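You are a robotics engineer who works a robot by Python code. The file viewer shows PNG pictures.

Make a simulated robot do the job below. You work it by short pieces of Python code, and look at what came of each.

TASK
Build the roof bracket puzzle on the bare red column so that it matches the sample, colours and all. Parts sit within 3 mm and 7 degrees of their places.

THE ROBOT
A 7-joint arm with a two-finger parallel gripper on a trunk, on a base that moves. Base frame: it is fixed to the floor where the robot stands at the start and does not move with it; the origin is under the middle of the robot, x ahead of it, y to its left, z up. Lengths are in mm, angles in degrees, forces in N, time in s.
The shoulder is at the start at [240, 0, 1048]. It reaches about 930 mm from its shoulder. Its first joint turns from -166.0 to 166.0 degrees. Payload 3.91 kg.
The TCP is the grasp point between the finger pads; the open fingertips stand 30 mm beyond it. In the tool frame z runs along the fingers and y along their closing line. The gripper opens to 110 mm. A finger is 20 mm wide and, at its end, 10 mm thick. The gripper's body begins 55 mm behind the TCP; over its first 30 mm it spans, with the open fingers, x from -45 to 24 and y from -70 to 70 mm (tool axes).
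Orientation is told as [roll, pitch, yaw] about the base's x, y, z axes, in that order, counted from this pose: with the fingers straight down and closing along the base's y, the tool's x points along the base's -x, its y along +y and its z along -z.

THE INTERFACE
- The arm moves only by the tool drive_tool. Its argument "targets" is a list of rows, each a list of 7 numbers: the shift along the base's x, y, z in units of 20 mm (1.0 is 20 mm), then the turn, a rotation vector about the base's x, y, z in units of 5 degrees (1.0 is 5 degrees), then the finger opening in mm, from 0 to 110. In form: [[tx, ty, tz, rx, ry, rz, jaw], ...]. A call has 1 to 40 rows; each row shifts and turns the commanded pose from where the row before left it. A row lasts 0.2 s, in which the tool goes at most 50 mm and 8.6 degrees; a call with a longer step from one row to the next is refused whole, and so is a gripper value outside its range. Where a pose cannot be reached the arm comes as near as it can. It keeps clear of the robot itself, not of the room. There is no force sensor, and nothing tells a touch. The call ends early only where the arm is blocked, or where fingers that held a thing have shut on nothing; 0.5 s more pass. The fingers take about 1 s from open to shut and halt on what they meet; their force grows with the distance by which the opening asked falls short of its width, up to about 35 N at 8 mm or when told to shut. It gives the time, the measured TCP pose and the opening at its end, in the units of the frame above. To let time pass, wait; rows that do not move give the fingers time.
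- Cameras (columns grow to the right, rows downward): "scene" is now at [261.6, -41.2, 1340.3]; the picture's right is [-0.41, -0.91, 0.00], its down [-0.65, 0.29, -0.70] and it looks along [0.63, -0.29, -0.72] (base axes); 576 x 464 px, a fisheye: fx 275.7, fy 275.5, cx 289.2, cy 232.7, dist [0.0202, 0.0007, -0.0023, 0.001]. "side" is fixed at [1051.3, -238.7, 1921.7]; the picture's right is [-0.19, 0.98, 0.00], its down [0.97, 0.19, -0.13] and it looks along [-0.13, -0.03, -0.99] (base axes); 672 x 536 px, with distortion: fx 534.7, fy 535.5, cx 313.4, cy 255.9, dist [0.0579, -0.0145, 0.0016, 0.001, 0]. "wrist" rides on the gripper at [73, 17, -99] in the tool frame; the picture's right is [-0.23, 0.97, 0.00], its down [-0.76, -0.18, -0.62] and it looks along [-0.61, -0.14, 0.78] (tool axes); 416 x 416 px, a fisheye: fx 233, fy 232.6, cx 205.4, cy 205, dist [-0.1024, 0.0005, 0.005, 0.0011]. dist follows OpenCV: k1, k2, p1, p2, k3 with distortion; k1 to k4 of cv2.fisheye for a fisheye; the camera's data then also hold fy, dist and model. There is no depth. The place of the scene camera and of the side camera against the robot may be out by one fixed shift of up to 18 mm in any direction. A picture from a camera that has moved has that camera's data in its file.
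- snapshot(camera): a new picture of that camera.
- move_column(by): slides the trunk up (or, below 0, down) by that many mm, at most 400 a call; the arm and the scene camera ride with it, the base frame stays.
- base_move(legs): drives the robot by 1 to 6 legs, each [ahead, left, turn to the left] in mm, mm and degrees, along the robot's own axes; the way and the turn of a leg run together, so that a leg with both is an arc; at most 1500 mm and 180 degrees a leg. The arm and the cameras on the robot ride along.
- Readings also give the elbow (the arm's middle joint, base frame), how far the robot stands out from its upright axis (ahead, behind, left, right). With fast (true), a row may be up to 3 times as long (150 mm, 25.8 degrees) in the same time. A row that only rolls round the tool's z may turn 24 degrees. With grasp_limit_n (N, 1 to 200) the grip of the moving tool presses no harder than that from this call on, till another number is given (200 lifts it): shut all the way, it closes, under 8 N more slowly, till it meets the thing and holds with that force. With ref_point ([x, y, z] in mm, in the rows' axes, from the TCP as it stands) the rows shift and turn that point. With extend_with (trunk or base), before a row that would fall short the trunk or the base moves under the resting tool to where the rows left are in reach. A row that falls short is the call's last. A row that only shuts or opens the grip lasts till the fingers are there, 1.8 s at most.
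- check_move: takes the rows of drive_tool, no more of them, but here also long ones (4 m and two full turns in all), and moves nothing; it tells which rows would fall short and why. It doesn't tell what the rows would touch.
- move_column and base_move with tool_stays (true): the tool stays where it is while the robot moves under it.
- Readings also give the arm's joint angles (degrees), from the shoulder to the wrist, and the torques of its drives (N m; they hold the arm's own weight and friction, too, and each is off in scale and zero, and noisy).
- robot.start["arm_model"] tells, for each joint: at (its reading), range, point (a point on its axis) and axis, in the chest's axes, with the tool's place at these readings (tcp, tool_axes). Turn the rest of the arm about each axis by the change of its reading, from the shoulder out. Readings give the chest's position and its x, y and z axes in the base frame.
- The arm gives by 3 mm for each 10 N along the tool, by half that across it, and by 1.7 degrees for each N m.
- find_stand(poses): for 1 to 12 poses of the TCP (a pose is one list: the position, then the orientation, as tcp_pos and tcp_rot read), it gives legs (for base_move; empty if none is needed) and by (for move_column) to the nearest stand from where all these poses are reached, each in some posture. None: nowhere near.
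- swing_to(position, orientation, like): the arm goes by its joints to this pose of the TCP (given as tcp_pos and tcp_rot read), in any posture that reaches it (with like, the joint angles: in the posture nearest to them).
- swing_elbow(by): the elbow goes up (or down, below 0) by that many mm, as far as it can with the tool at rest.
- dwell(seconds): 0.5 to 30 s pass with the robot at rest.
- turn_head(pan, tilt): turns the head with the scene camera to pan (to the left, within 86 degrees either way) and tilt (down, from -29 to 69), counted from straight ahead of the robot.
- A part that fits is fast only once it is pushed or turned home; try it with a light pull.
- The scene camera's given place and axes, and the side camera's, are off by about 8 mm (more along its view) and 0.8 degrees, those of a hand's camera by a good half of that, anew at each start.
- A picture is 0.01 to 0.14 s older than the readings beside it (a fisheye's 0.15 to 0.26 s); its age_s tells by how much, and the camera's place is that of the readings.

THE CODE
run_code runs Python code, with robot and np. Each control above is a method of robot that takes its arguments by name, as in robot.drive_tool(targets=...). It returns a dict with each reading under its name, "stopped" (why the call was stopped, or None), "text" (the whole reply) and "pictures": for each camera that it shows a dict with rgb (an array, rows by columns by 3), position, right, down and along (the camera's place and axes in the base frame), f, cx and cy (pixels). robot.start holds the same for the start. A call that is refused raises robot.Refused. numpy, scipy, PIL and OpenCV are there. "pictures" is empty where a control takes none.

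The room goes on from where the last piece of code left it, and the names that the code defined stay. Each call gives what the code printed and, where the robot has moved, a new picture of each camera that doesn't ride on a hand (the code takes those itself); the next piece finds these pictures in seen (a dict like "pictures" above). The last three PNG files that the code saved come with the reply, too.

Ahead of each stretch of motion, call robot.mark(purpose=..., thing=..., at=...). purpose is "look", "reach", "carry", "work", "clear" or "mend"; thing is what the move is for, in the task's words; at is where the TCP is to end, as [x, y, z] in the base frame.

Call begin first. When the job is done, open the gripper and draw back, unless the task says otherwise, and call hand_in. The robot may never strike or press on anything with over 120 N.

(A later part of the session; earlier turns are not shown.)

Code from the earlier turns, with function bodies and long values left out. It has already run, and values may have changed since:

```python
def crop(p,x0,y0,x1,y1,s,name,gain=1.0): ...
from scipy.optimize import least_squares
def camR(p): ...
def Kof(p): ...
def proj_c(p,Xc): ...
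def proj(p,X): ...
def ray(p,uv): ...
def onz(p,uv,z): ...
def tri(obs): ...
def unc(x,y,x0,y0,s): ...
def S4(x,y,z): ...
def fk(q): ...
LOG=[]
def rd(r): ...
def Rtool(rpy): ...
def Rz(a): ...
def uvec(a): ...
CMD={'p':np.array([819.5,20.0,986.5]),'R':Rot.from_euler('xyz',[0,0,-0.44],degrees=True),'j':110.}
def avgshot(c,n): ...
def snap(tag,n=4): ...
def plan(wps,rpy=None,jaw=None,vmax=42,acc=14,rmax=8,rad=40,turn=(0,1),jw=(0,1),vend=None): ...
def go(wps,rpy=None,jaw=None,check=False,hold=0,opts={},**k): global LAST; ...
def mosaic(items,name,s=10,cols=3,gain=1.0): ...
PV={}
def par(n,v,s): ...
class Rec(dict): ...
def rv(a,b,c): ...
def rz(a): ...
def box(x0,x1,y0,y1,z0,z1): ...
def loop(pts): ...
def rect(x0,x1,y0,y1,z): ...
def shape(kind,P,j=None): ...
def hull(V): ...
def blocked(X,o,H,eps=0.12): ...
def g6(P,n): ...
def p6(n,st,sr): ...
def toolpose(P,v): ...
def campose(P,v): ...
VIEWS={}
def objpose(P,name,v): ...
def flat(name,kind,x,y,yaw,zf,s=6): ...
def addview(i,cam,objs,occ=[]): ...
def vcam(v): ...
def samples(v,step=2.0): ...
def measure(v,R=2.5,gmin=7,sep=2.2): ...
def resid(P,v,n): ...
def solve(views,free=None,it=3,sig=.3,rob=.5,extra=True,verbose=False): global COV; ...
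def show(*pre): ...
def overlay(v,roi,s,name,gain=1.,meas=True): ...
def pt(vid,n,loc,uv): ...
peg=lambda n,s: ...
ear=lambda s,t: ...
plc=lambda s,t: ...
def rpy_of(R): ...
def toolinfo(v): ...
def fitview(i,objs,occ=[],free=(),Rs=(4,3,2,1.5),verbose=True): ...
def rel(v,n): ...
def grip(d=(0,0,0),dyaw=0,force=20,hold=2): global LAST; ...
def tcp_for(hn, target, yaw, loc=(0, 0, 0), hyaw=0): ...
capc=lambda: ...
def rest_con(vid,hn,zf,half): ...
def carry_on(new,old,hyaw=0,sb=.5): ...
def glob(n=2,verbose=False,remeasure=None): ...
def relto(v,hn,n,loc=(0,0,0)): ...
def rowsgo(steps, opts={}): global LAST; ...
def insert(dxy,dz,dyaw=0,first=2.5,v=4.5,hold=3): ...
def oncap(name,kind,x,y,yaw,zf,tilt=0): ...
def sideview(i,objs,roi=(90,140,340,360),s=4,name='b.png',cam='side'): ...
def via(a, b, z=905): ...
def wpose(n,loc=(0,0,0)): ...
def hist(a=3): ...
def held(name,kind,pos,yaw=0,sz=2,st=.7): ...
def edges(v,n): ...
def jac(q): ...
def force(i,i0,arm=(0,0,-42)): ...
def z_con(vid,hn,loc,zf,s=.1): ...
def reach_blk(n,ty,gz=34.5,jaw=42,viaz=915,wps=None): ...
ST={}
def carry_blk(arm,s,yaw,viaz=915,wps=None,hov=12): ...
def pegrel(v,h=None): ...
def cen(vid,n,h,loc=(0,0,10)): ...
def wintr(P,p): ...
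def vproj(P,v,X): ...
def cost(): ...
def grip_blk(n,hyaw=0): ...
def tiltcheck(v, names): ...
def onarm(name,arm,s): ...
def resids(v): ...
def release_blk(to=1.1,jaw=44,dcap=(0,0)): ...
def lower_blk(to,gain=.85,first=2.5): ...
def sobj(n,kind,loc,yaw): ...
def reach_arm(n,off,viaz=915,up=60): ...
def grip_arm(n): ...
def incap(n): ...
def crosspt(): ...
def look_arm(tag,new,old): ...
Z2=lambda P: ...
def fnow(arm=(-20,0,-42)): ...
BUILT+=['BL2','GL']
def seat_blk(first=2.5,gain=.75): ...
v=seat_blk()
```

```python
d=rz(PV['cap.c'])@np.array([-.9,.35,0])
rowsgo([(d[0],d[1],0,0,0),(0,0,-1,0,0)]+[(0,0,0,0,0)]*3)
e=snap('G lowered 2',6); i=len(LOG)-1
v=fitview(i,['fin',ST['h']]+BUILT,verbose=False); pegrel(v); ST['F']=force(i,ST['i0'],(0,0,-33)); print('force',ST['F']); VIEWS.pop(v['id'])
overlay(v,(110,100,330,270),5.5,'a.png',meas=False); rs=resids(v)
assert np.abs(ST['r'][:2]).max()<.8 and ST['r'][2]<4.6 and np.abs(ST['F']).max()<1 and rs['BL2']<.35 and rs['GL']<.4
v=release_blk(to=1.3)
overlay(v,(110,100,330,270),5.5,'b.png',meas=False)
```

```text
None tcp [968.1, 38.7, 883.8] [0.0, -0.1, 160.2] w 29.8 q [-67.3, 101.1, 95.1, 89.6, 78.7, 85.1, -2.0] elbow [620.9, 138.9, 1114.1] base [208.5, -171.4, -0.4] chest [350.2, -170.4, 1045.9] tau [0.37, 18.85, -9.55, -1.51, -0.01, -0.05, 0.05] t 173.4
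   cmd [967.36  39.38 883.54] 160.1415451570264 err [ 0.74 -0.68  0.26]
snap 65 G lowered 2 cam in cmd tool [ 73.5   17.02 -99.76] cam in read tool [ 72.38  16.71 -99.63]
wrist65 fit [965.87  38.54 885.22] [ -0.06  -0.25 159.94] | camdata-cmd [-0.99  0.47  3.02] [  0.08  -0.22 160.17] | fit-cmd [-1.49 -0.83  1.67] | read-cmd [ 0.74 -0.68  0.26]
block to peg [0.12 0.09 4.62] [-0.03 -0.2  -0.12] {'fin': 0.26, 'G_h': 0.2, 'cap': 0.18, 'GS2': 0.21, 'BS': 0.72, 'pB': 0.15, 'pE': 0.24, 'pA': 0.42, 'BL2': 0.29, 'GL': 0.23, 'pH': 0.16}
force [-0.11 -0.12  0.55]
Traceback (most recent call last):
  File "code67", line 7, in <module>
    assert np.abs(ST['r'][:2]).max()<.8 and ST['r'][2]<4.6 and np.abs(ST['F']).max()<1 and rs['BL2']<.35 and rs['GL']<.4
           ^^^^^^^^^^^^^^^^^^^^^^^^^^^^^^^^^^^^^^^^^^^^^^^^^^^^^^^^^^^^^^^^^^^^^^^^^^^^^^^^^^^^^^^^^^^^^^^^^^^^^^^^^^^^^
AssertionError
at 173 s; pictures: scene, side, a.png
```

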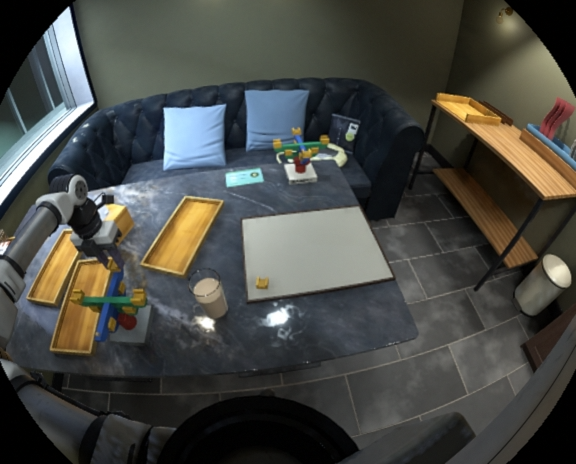

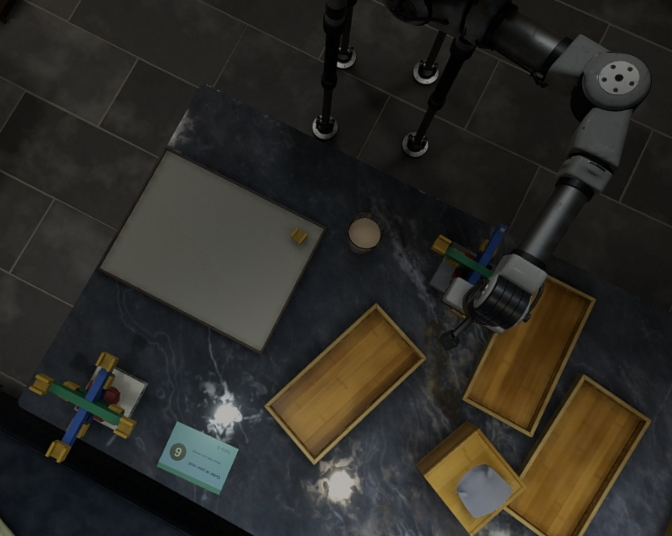

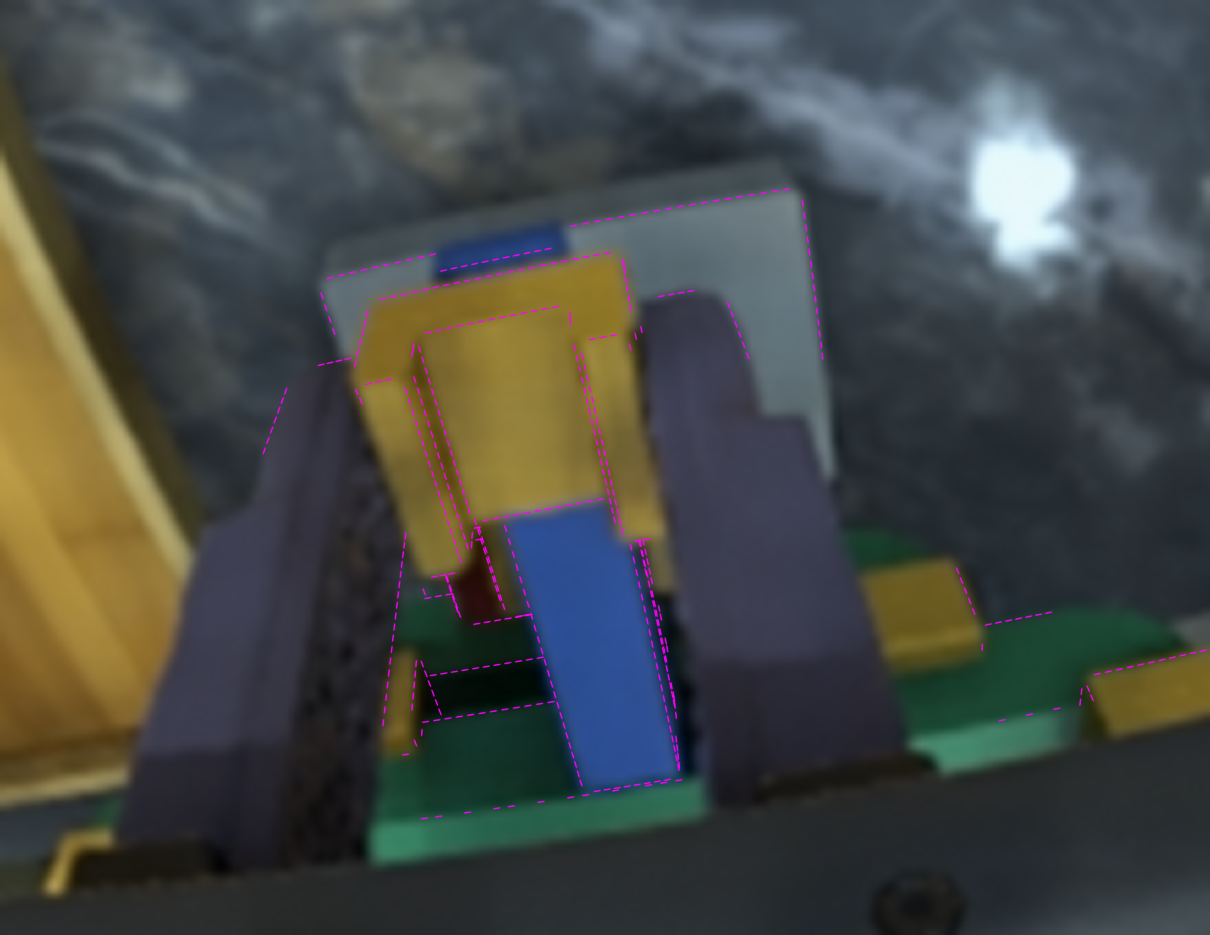

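```python
v=release_blk(to=1.6)
overlay(v,(110,100,330,270),5.5,'a.png',meas=False)
# the glass rim from the second wrist picture and the two other cameras
rim={'wrist1':[unc(*a,0,60,3.5) for a in[(222,375),(240,338),(283,327),(330,352),(363,410),(358,455),(322,477),(275,461),(238,422)]],
     'scene1':[unc(*a,0,0,2) for a in[(378,562),(390,543),(412,537),(433,543),(443,562),(430,583),(405,591),(384,581)]],
     'side1':[unc(*a,0,0,1.8) for a in[(625,414),(657,383),(690,414),(657,447)]]}
def f(x): return np.concatenate([np.linalg.norm(onz(vcam(VIEWS[k]),u,x[2])[:,:2]-x[:2],axis=1)-x[3] for k,u in rim.items()])
s=least_squares(f,[851,-168,834,40]); GLASS=s.x; print(s.x,s.fun)
D,aD=wpose('D'); print(D,aD)
for ty in(aD,aD+90,aD+180,aD+270): print(ty,'glass in tool frame',Rtool([0,0,ty]).T@(GLASS[:3]-D-[0,0,35]))
def tc(i,cam,h,dz=70):
    u=addview(i,cam,[]); VIEWS.pop(u['id']); c=vproj(PV,u,LOG[i]['cmd']['p']+[0,0,dz])[0]; return (u['p'],c[0],c[1],h)
mosaic([tc(i,'scene',40) for i in(3,10,23,28,33,45,56,61,51)],'b.png',gain=1.6)
```

```text
None tcp [967.0, 38.4, 881.8] [0.0, -0.1, 160.2] w 29.8 q [-67.3, 100.9, 95.3, 89.8, 78.9, 84.9, -2.2] elbow [619.6, 140.7, 1112.8] base [208.5, -171.4, -0.4] chest [350.2, -170.4, 1045.9] tau [0.48, 18.35, -9.51, -1.56, 0.01, -0.1, 0.11] t 174.1
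   cmd [967.36  39.38 880.53] 160.1415451570264 err [-0.36 -0.98  1.27]
None tcp [967.0, 38.4, 881.7] [0.0, -0.1, 160.2] w 43.8 q [-67.3, 100.9, 95.3, 89.8, 78.9, 84.9, -2.2] elbow [619.6, 140.7, 1112.8] base [208.5, -171.4, -0.4] chest [350.2, -170.4, 1045.9] tau [0.34, 18.79, -9.6, -1.47, -0.01, -0.05, 0.07] t 174.9
   cmd [967.36  39.38 880.53] 160.1415451570264 err [-0.36 -0.98  1.17]
snap 66 G released cam in cmd tool [ 72.75  17.61 -99.47] cam in read tool [ 72.57  16.64 -98.43]
wrist66 fit [965.58  38.37 882.44] [  0.03  -0.2  160.03] | camdata-cmd [-1.92  0.11  2.73] [  0.08  -0.22 160.22] | fit-cmd [-1.78 -1.    1.91] | read-cmd [-0.36 -0.98  1.17]
pG.x=-0.24(0.17)  pG.y=-0.13(0.12)  pG.c=-0.38(0.25)
{'cap': 0.22, 'GS2': 0.37, 'pB': 0.24, 'pA': 0.47, 'BL2': 0.2, 'GL': 0.46, 'pH': 0.22, 'pG': 0.2}
  moved? pG [-0.07 -0.17  0.16 -0.57  0.75  0.4 ]
[ 850.86 -167.49  833.45   36.91] [-0.17  0.22 -0.51 -1.56 -0.22  2.2   1.97 -2.94 -4.31  0.43  2.88  0.47  0.98  3.01  1.01 -1.18 -2.53 -0.45  3.05  0.82 -3.18]
[ 867.59 -305.87  710.56] -28.026839234707598
-28.026839234707598 glass in tool frame [ 79.79 114.28 -87.89]
61.973160765292405 glass in tool frame [-114.28   79.79  -87.89]
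151.9731607652924 glass in tool frame [ -79.79 -114.28  -87.89]
241.9731607652924 glass in tool frame [114.28 -79.79 -87.89]
at 175 s; pictures: scene, side, a.png, b.png
```

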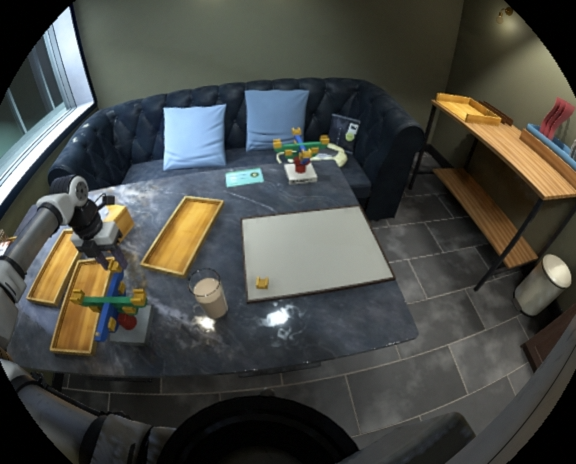

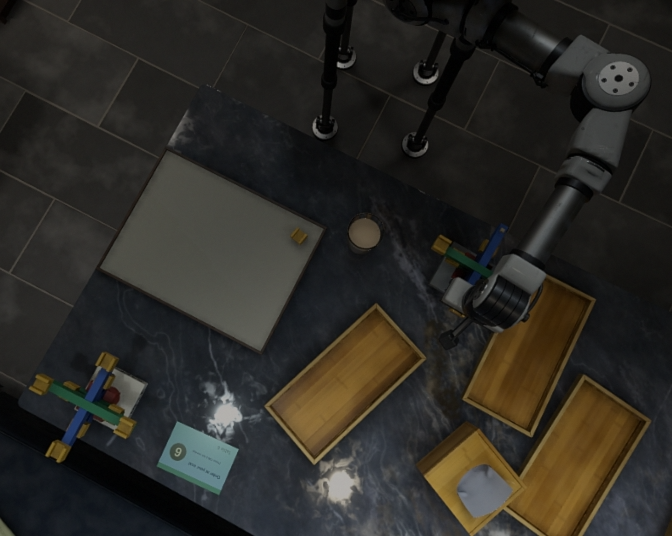

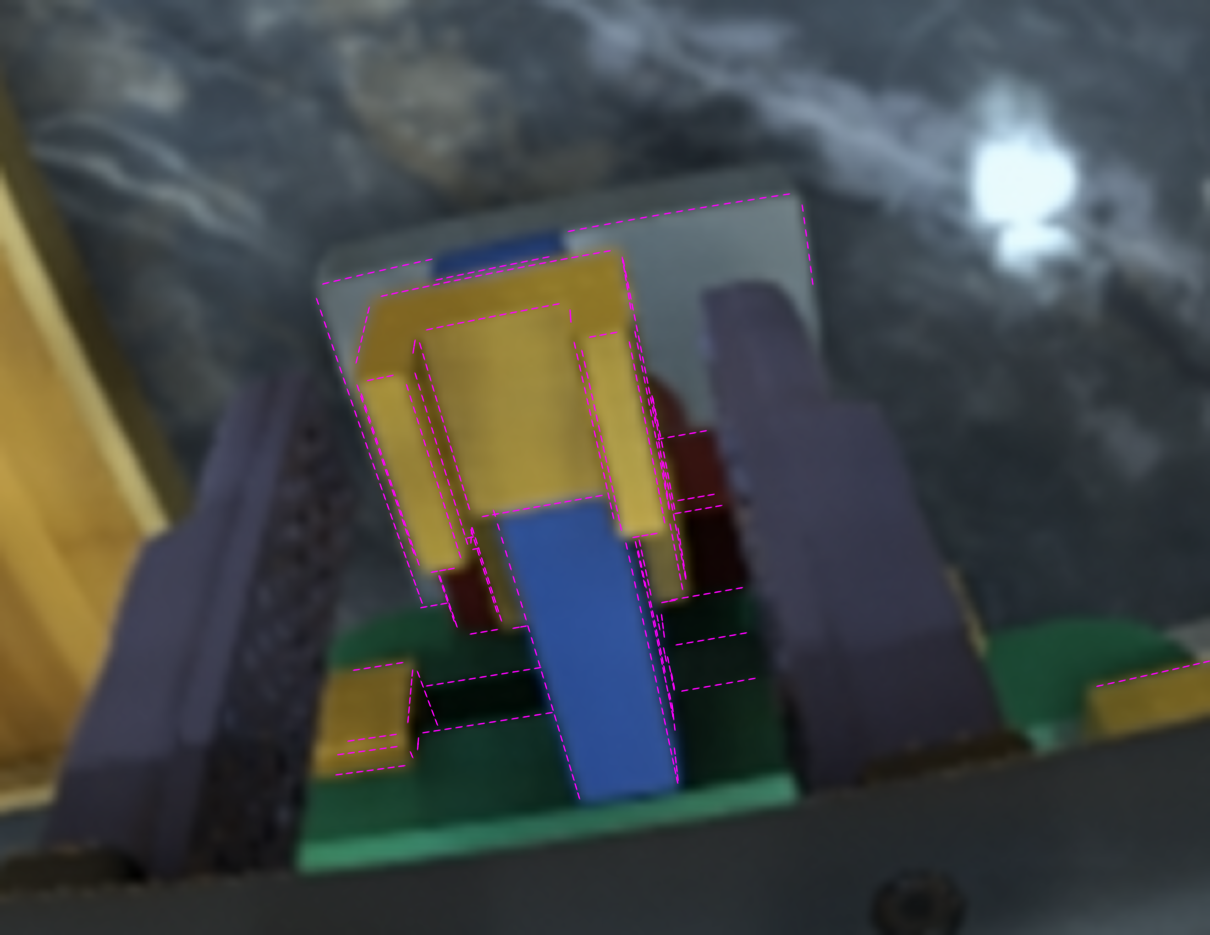

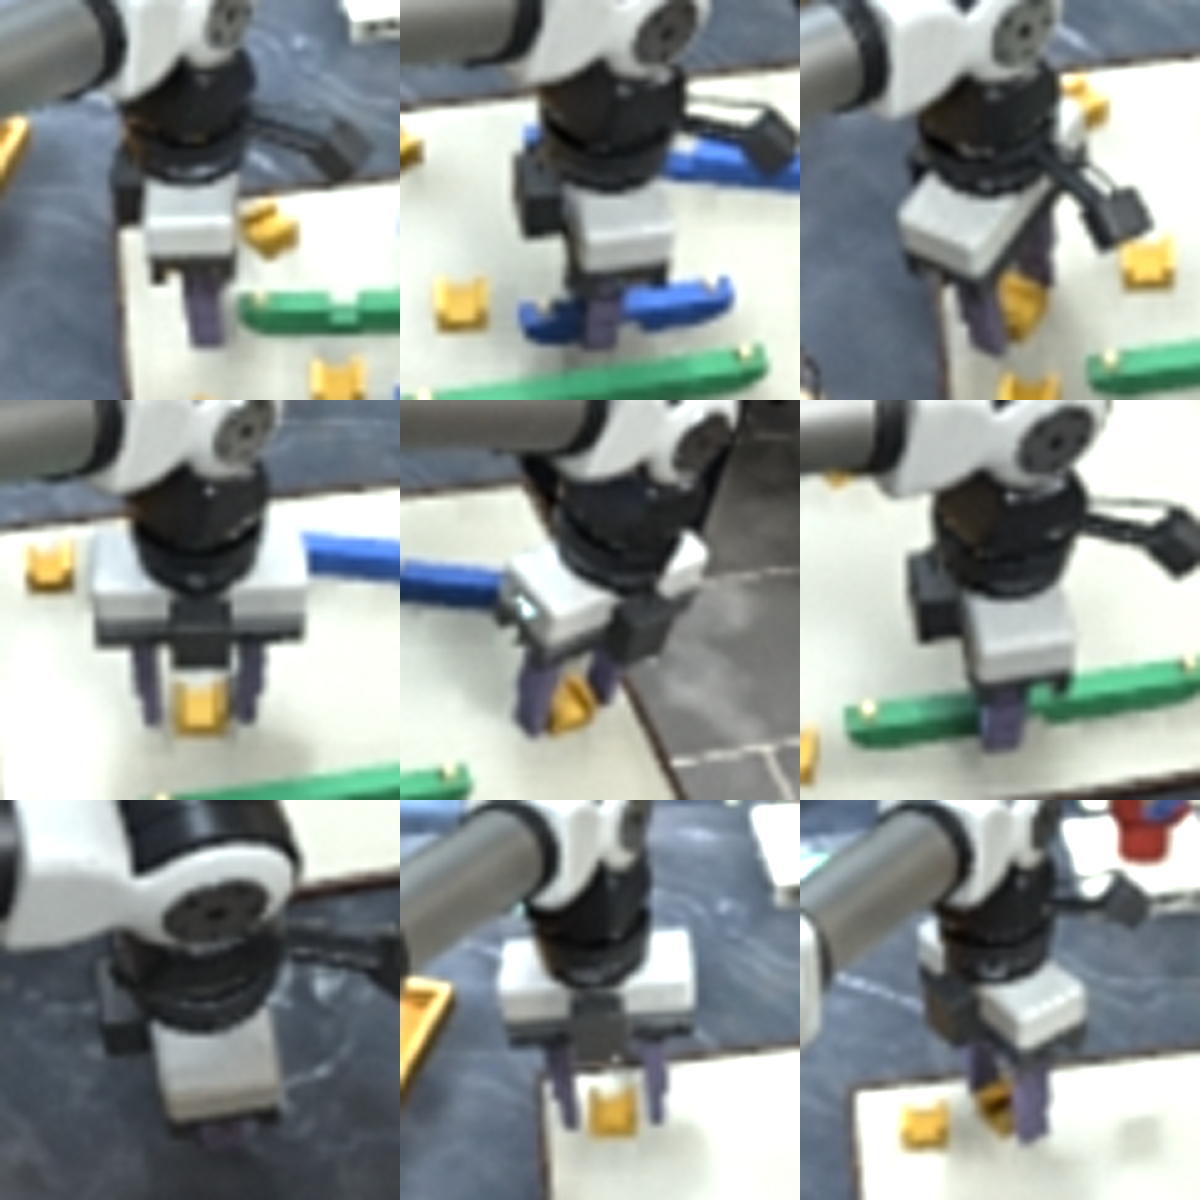

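```python
p0=CMD['p']; OFF=np.array([-.3,.3,1.0])
v=reach_blk('D',152,gz=35,jaw=44,wps=lambda G:[p0+[0,0,60],G+[8,-10,160],G])
crop(LOG[-1]['scene'],150,180,330,340,6,'a.png',1.2)
```

```text
None tcp [868.3, -306.9, 745.3] [-0.1, -0.2, 152.0] w 43.8 q [-36.6, 96.5, 109.3, 114.2, 91.8, 69.9, -49.2] elbow [760.1, 15.7, 1076.7] base [208.5, -171.4, -0.4] chest [350.2, -170.4, 1045.9] tau [0.47, 16.42, -9.06, -0.05, 0.01, -0.01, 0.08] t 179.2
   rows 21 cmd [ 867.89 -306.17  744.56] [  0.     0.   152.07] err [ 0.41 -0.73  0.74]
snap 67 D at grasp cam in cmd tool [ 73.69  18.13 -98.34] cam in read tool [ 72.66  17.42 -97.88]
wrist67 fit [ 866.91 -306.52  746.51] [ -0.08  -0.22 152.08] | camdata-cmd [-1.17 -0.18  1.7 ] [ -0.04  -0.27 152.03] | fit-cmd [-0.98 -0.36  1.95] | read-cmd [ 0.41 -0.73  0.74]
(array([ -0.42,  -0.88, -35.97]), array([ -0.06,  -0.22, 179.63])) res 0.2145113063153418 219
at 179 s; pictures: scene, side, c.png, a.png
```

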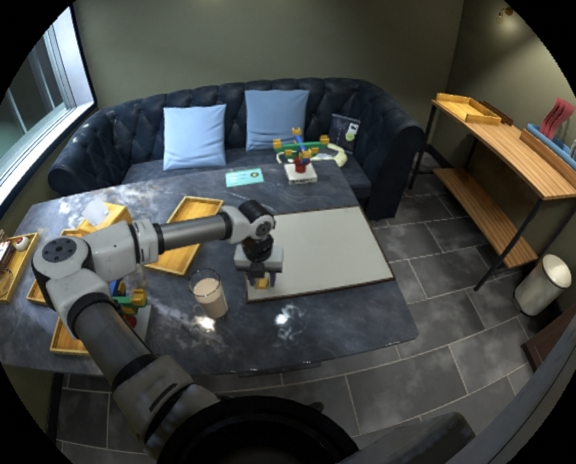

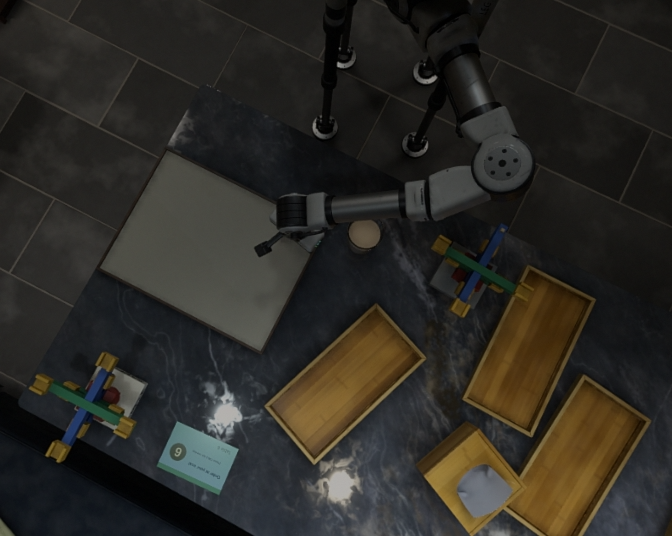

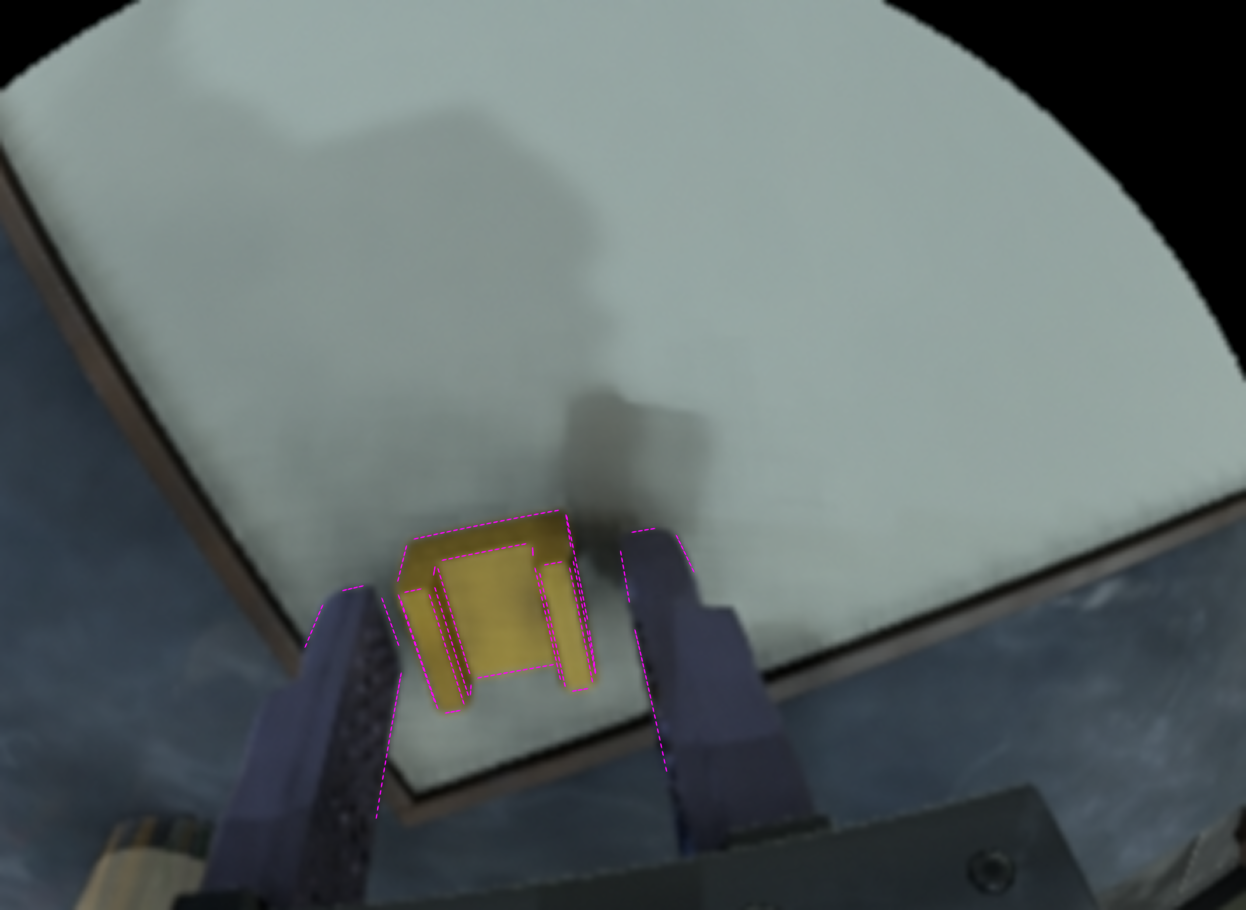

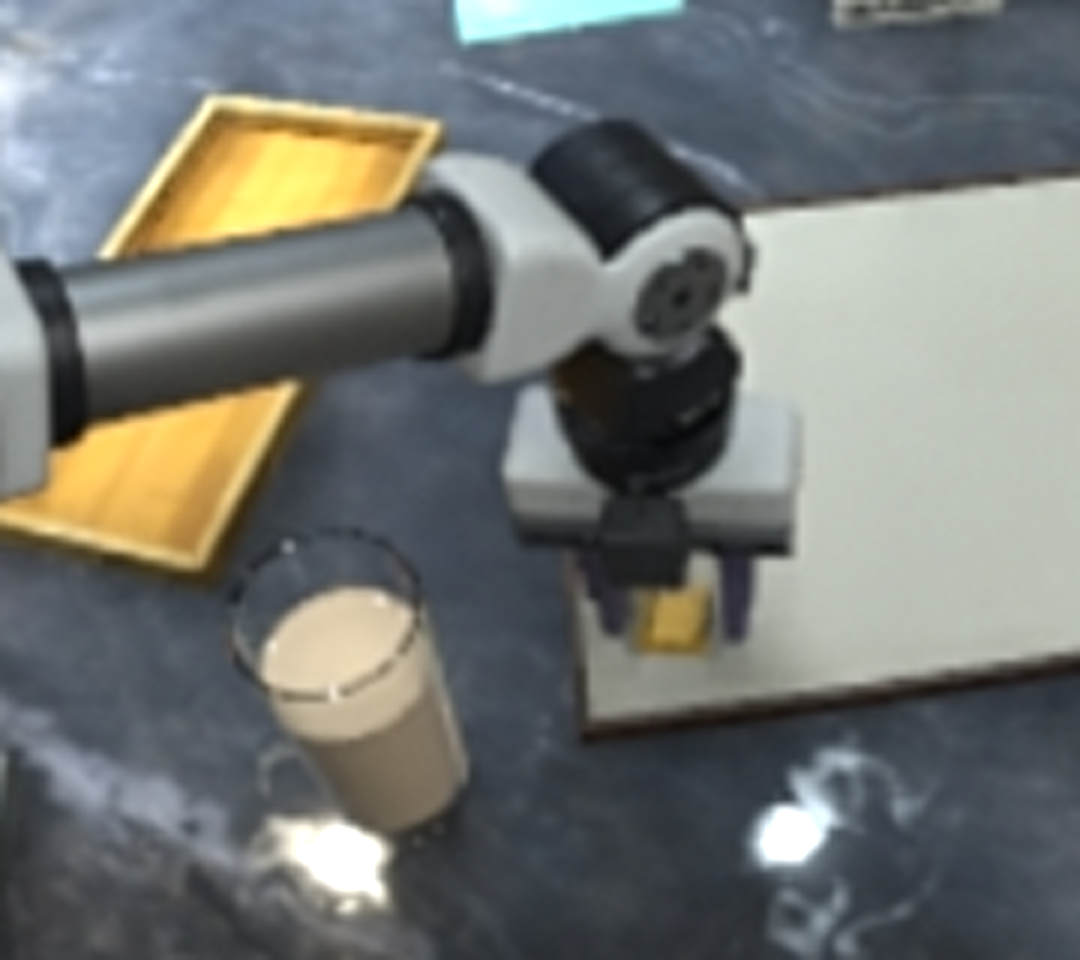

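```python
grip_blk('D'); p0=CMD['p']
OFFC=np.array([-1.3,.2,1.0])
v=carry_blk('BL2',-1,160,wps=lambda H:[p0+[0,0,175],H+[0,0,48],H],hov=12.5)
overlay(v,(20,0,400,260),3.2,'a.png',meas=False)
```

```text
None tcp [868.2, -306.9, 745.5] [-0.1, -0.2, 152.0] w 29.3 q [-36.6, 96.5, 109.3, 114.2, 91.8, 69.9, -49.3] elbow [759.5, 10.1, 1075.9] base [208.5, -171.4, -0.4] chest [350.2, -170.4, 1045.9] tau [0.5, 15.83, -8.92, -0.1, 0.01, -0.05, 0.07] t 181.2
snap 68 D gripped cam in cmd tool [ 73.6   18.18 -98.54] cam in read tool [ 72.66  17.42 -97.88]
wrist68 fit [ 866.69 -306.32  746.78] [ -0.08  -0.22 152.03] | camdata-cmd [-1.2  -0.15  1.87] [ -0.08  -0.24 152.03] | fit-cmd [-1.2  -0.15  2.22] | read-cmd [ 0.31 -0.73  0.94]
D_h.x=-0.27(0.18)  D_h.y=0.15(0.10)  D_h.z=-36.22(0.32)  D_h.a=-0.01(0.15)  D_h.b=0.16(0.21)  D_h.c=-0.22(0.27)
None tcp [799.2, 97.9, 894.3] [0.1, -0.1, 160.4] w 29.2 q [-96.4, 100.3, 88.6, 115.2, 79.9, 87.0, 0.5] elbow [448.5, 184.2, 1111.2] base [208.5, -171.4, -0.4] chest [350.2, -170.4, 1046.6] tau [0.26, 15.45, -9.39, -1.17, -0.06, -0.04, 0.06] t 185.7
   rows 22 cmd [798.42  99.54 894.59] [  0.     0.   160.27] err [ 0.78 -1.64 -0.29]
snap 69 D over peg cam in cmd tool [ 74.05  17.25 -98.81] cam in read tool [ 72.55  16.31 -99.2 ]
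wrist69 fit [797.78  99.98 894.88] [  0.14   0.12 160.23] | camdata-cmd [-0.39 -0.14  1.89] [  0.17  -0.1  160.3 ] | fit-cmd [-0.64  0.45  0.29] | read-cmd [ 0.78 -1.64 -0.29]
D_h.x=-0.55(0.17)  D_h.y=0.19(0.08)  D_h.z=-35.65(0.32)  D_h.a=-0.01(0.14)  D_h.b=0.16(0.20)  D_h.c=-0.33(0.23)
D over peg       fit [-0.52  0.34  0.68] fk [ 0.82 -0.3  -1.24] read [ 0.78 -1.64 -0.29] cam [-0.39 -0.14  1.89] rot [ 0.15  0.   -0.02]
block to peg [ 0.97  0.25 12.62] [ 0.14  0.16 -0.15] {'fin': 0.2, 'D_h': 0.26, 'cap': 0.2, 'GS2': 0.24, 'BS': 0.32, 'pB': 0.31, 'pE': 0.38, 'pC': 0.25, 'pA': 0.11, 'BL2': 0.32, 'GL': 0.18, 'pF': 0.18, 'pH': 0.2}
at 186 s; pictures: scene, side, a.png
```

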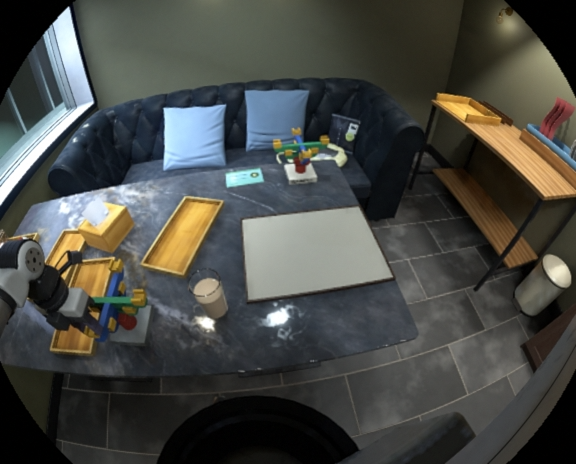

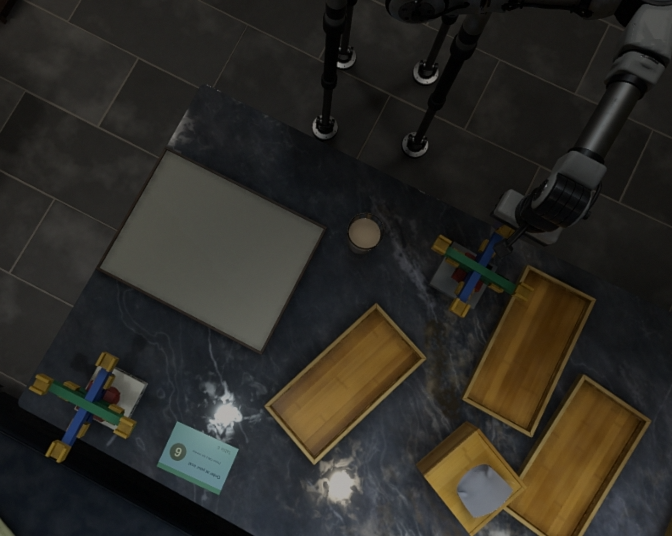

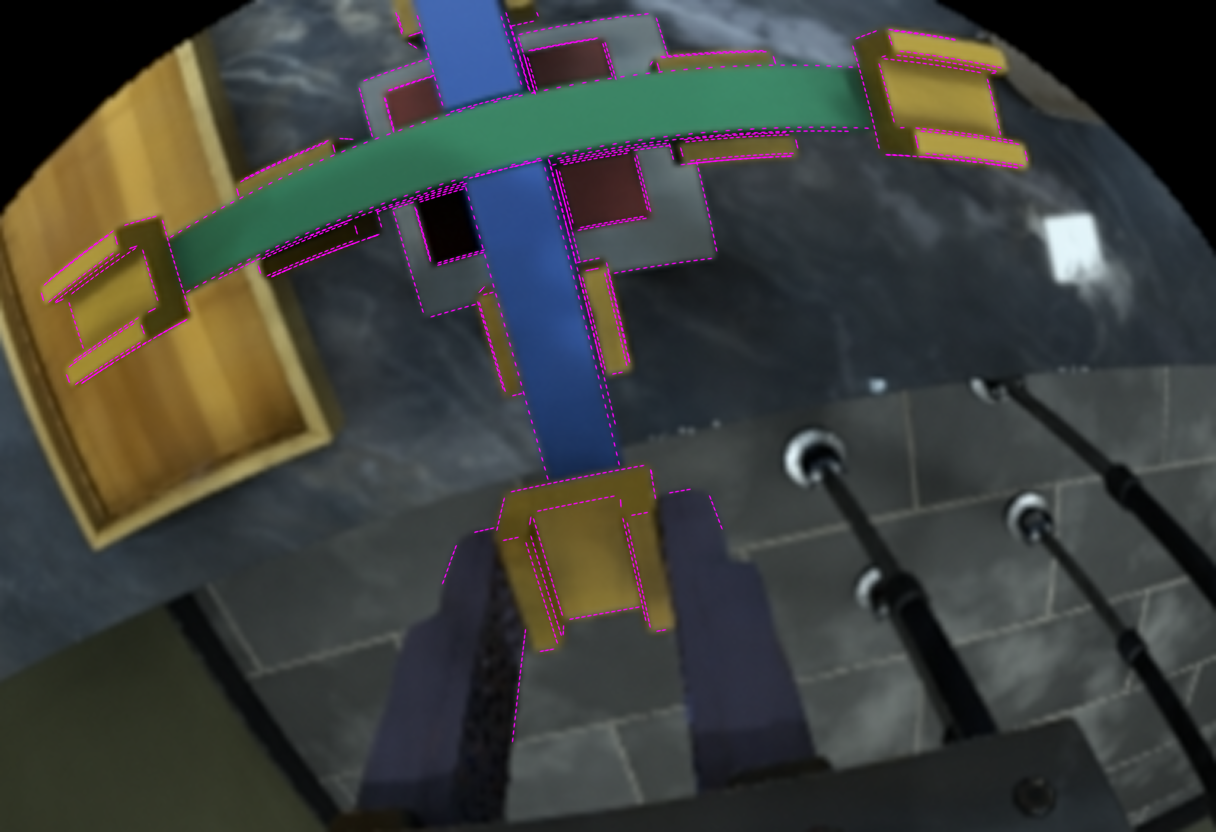

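```python
v=seat_blk(gain=.8)
overlay(v,(20,0,400,260),3.2,'b.png',meas=False)
```

```text
None tcp [798.3, 98.4, 886.0] [0.1, -0.1, 160.4] w 29.2 q [-96.5, 99.7, 89.5, 115.7, 80.8, 86.3, 0.3] elbow [446.3, 185.3, 1107.5] base [208.5, -171.4, -0.4] chest [350.2, -170.4, 1046.6] tau [0.38, 15.59, -9.44, -1.19, -0.04, -0.01, 0.08] t 187.2
   cmd [797.62  99.62 886.26] 160.2654764757495 err [ 0.68 -1.22 -0.26]
snap 70 D lowered cam in cmd tool [ 73.52  17.84 -97.54] cam in read tool [ 72.26  17.26 -97.9 ]
wrist70 fit [796.6   99.29 886.31] [  0.22   0.03 160.24] | camdata-cmd [-1.23 -0.52  0.71] [  0.17  -0.17 160.33] | fit-cmd [-1.02 -0.33  0.05] | read-cmd [ 0.68 -1.22 -0.26]
block to peg [-0.02 -0.79  3.67] [ 0.21  0.19 -0.15] {'fin': 0.16, 'D_h': 0.23, 'cap': 0.2, 'GS2': 0.46, 'BS': 0.58, 'pB': 0.26, 'pE': 0.41, 'pC': 0.27, 'pA': 0.24, 'BL2': 0.46, 'GL': 0.18, 'pF': 0.2, 'pH': 0.21}
force [ 0.05 -0.03 -0.25]
Traceback (most recent call last):
  File "code71", line 2, in <module>
    v=seat_blk(gain=.8)
  File "code66", line 4, in seat_blk
    assert np.abs(ST['r'][:2]).max()<1.1 and ST['r'][2]<5.4 and abs(ST['F'][2])<1.5 and rs[ST['arm']]<.4 and rs[ST['h']]<.45 and rs.get('cap',0)<.45
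           ^^^^^^^^^^^^^^^^^^^^^^^^^^^^^^^^^^^^^^^^^^^^^^^^^^^^^^^^^^^^^^^^^^^^^^^^^^^^^^^^^^^^^^^^^^^^^^^^^^^^^^^^^^^^^^^^^^^^^^^^^^^^^^^^^^^^^^^^^
AssertionError
at 187 s; pictures: scene, side, b.png
```

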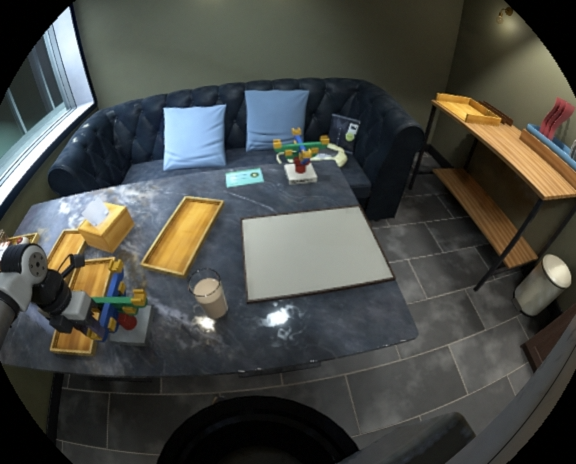

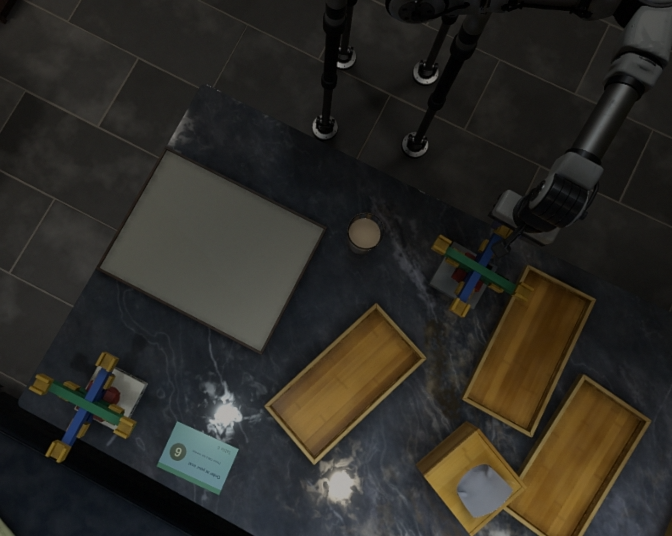

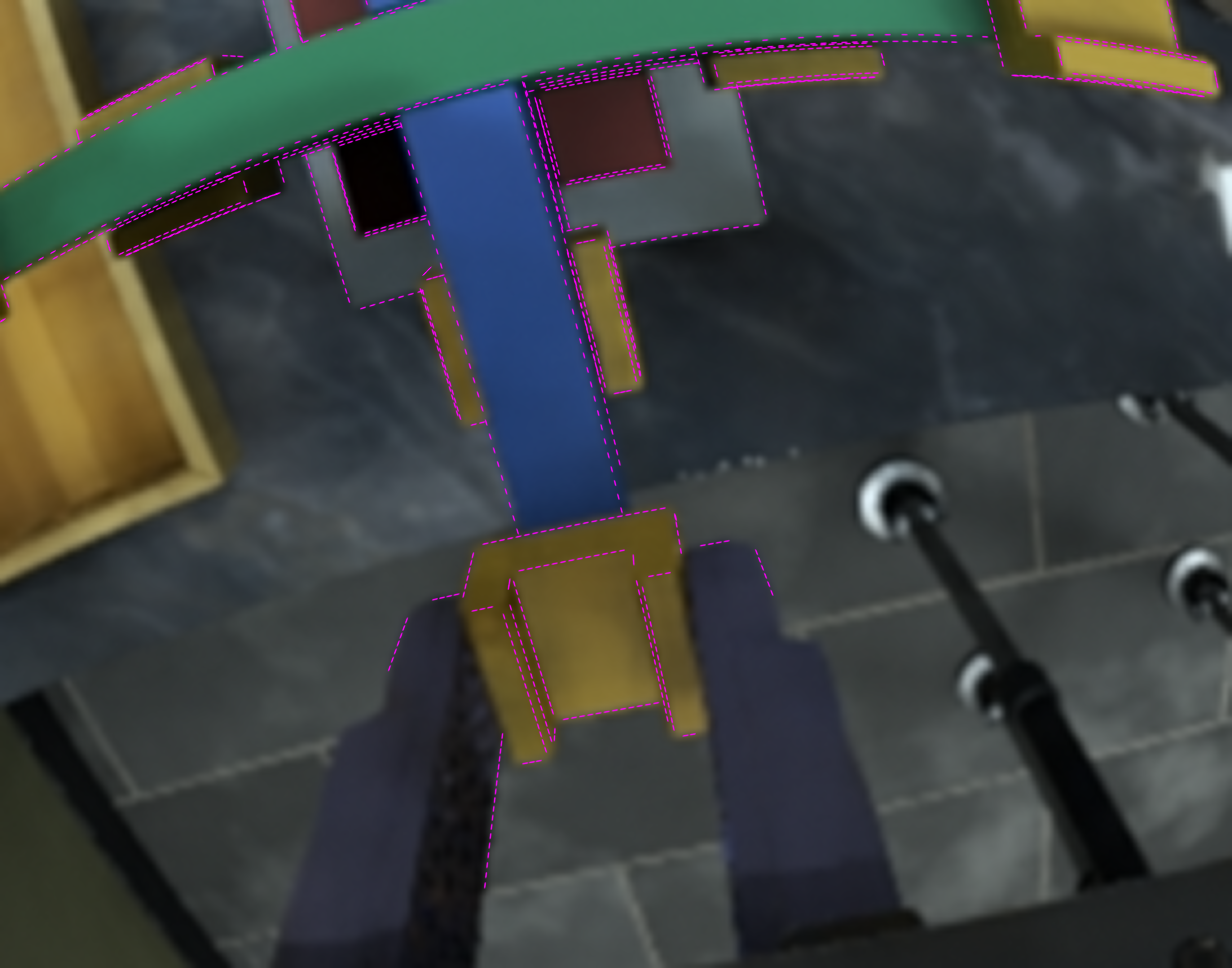

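```python
v=release_blk(to=1.3,dcap=(0,.4))
overlay(v,(20,0,400,260),3.2,'b.png',meas=False)
assert abs(ST['out'][2])<1.2 and resids(v)['GL']<.35
p0=CMD['p']; end=p0+[-25,10,150]
robot.mark(purpose='clear',thing='roof bracket puzzle',at=list(end))
go([p0+[0,0,70],end],None,80,rad=40,jw=(.35,1),vmax=35,hold=3)
e=snap('final',8); i=len(LOG)-1
e['side']=avgshot('side',6); e['scene']=avgshot('scene',6)
crop(e['wrist'],20,0,400,260,3.2,'a.png'); crop(e['side'],415,210,550,330,8,'b.png',2); crop(e['scene'],55,245,175,360,9,'c.png',1.2)
```

```text
None tcp [798.5, 98.1, 884.7] [0.1, -0.1, 160.4] w 29.3 q [-96.5, 99.7, 89.7, 115.7, 80.9, 86.2, 0.3] elbow [446.3, 185.3, 1107.5] base [208.5, -171.4, -0.4] chest [350.2, -170.4, 1046.6] tau [0.43, 14.95, -9.19, -1.12, 0.08, -0.12, 0.09] t 187.8
   cmd [797.76  99.99 883.89] 160.2654764757495 err [ 0.74 -1.89  0.81]
None tcp [798.5, 98.1, 884.7] [0.1, -0.1, 160.4] w 44.4 q [-96.5, 99.6, 89.7, 115.7, 81.0, 86.2, 0.3] elbow [446.3, 185.3, 1107.5] base [208.5, -171.4, -0.4] chest [350.2, -170.4, 1046.6] tau [0.37, 15.46, -9.37, -1.1, -0.01, -0.04, 0.08] t 188.5
   cmd [797.76  99.99 883.89] 160.2654764757495 err [ 0.74 -1.89  0.81]
snap 71 D released cam in cmd tool [ 74.38  18.57 -98.41] cam in read tool [ 72.83  17.38 -97.7 ]
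wrist71 fit [796.61  99.36 884.98] [  0.17   0.01 160.23] | camdata-cmd [-0.63 -1.59  1.51] [  0.17  -0.12 160.39] | fit-cmd [-1.14 -0.64  1.09] | read-cmd [ 0.74 -1.89  0.81]
pD.x=-0.01(0.07)  pD.y=-0.77(0.08)  pD.c=0.15(0.25)
{'cap': 0.21, 'GS2': 0.47, 'BS': 0.64, 'pB': 0.24, 'pE': 0.37, 'pC': 0.18, 'pA': 0.17, 'BL2': 0.39, 'GL': 0.17, 'pF': 0.18, 'pH': 0.23, 'pD': 0.17}
  moved? pD [ 0.06  0.04  0.04  0.2  -0.19 -0.13]
None tcp [772.3, 107.7, 1034.7] [-0.1, 0.2, 160.4] w 79.9 q [-101.3, 109.2, 73.3, 110.7, 66.0, 97.7, 5.3] elbow [418.2, 166.6, 1173.4] base [208.5, -171.4, -0.4] chest [350.2, -170.4, 1046.6] tau [0.6, 14.45, -8.58, -2.82, -0.01, -0.08, 0.05] t 190.8
   rows 11 cmd [ 772.76  109.99 1033.89] [  0.     0.   160.27] err [-0.46 -2.29  0.81]
snap 72 final cam in cmd tool [ 72.38  18.33 -98.11] cam in read tool [ 72.34  16.02 -97.08]
at 191 s; pictures: scene, side, a.png, b.png, c.png
```

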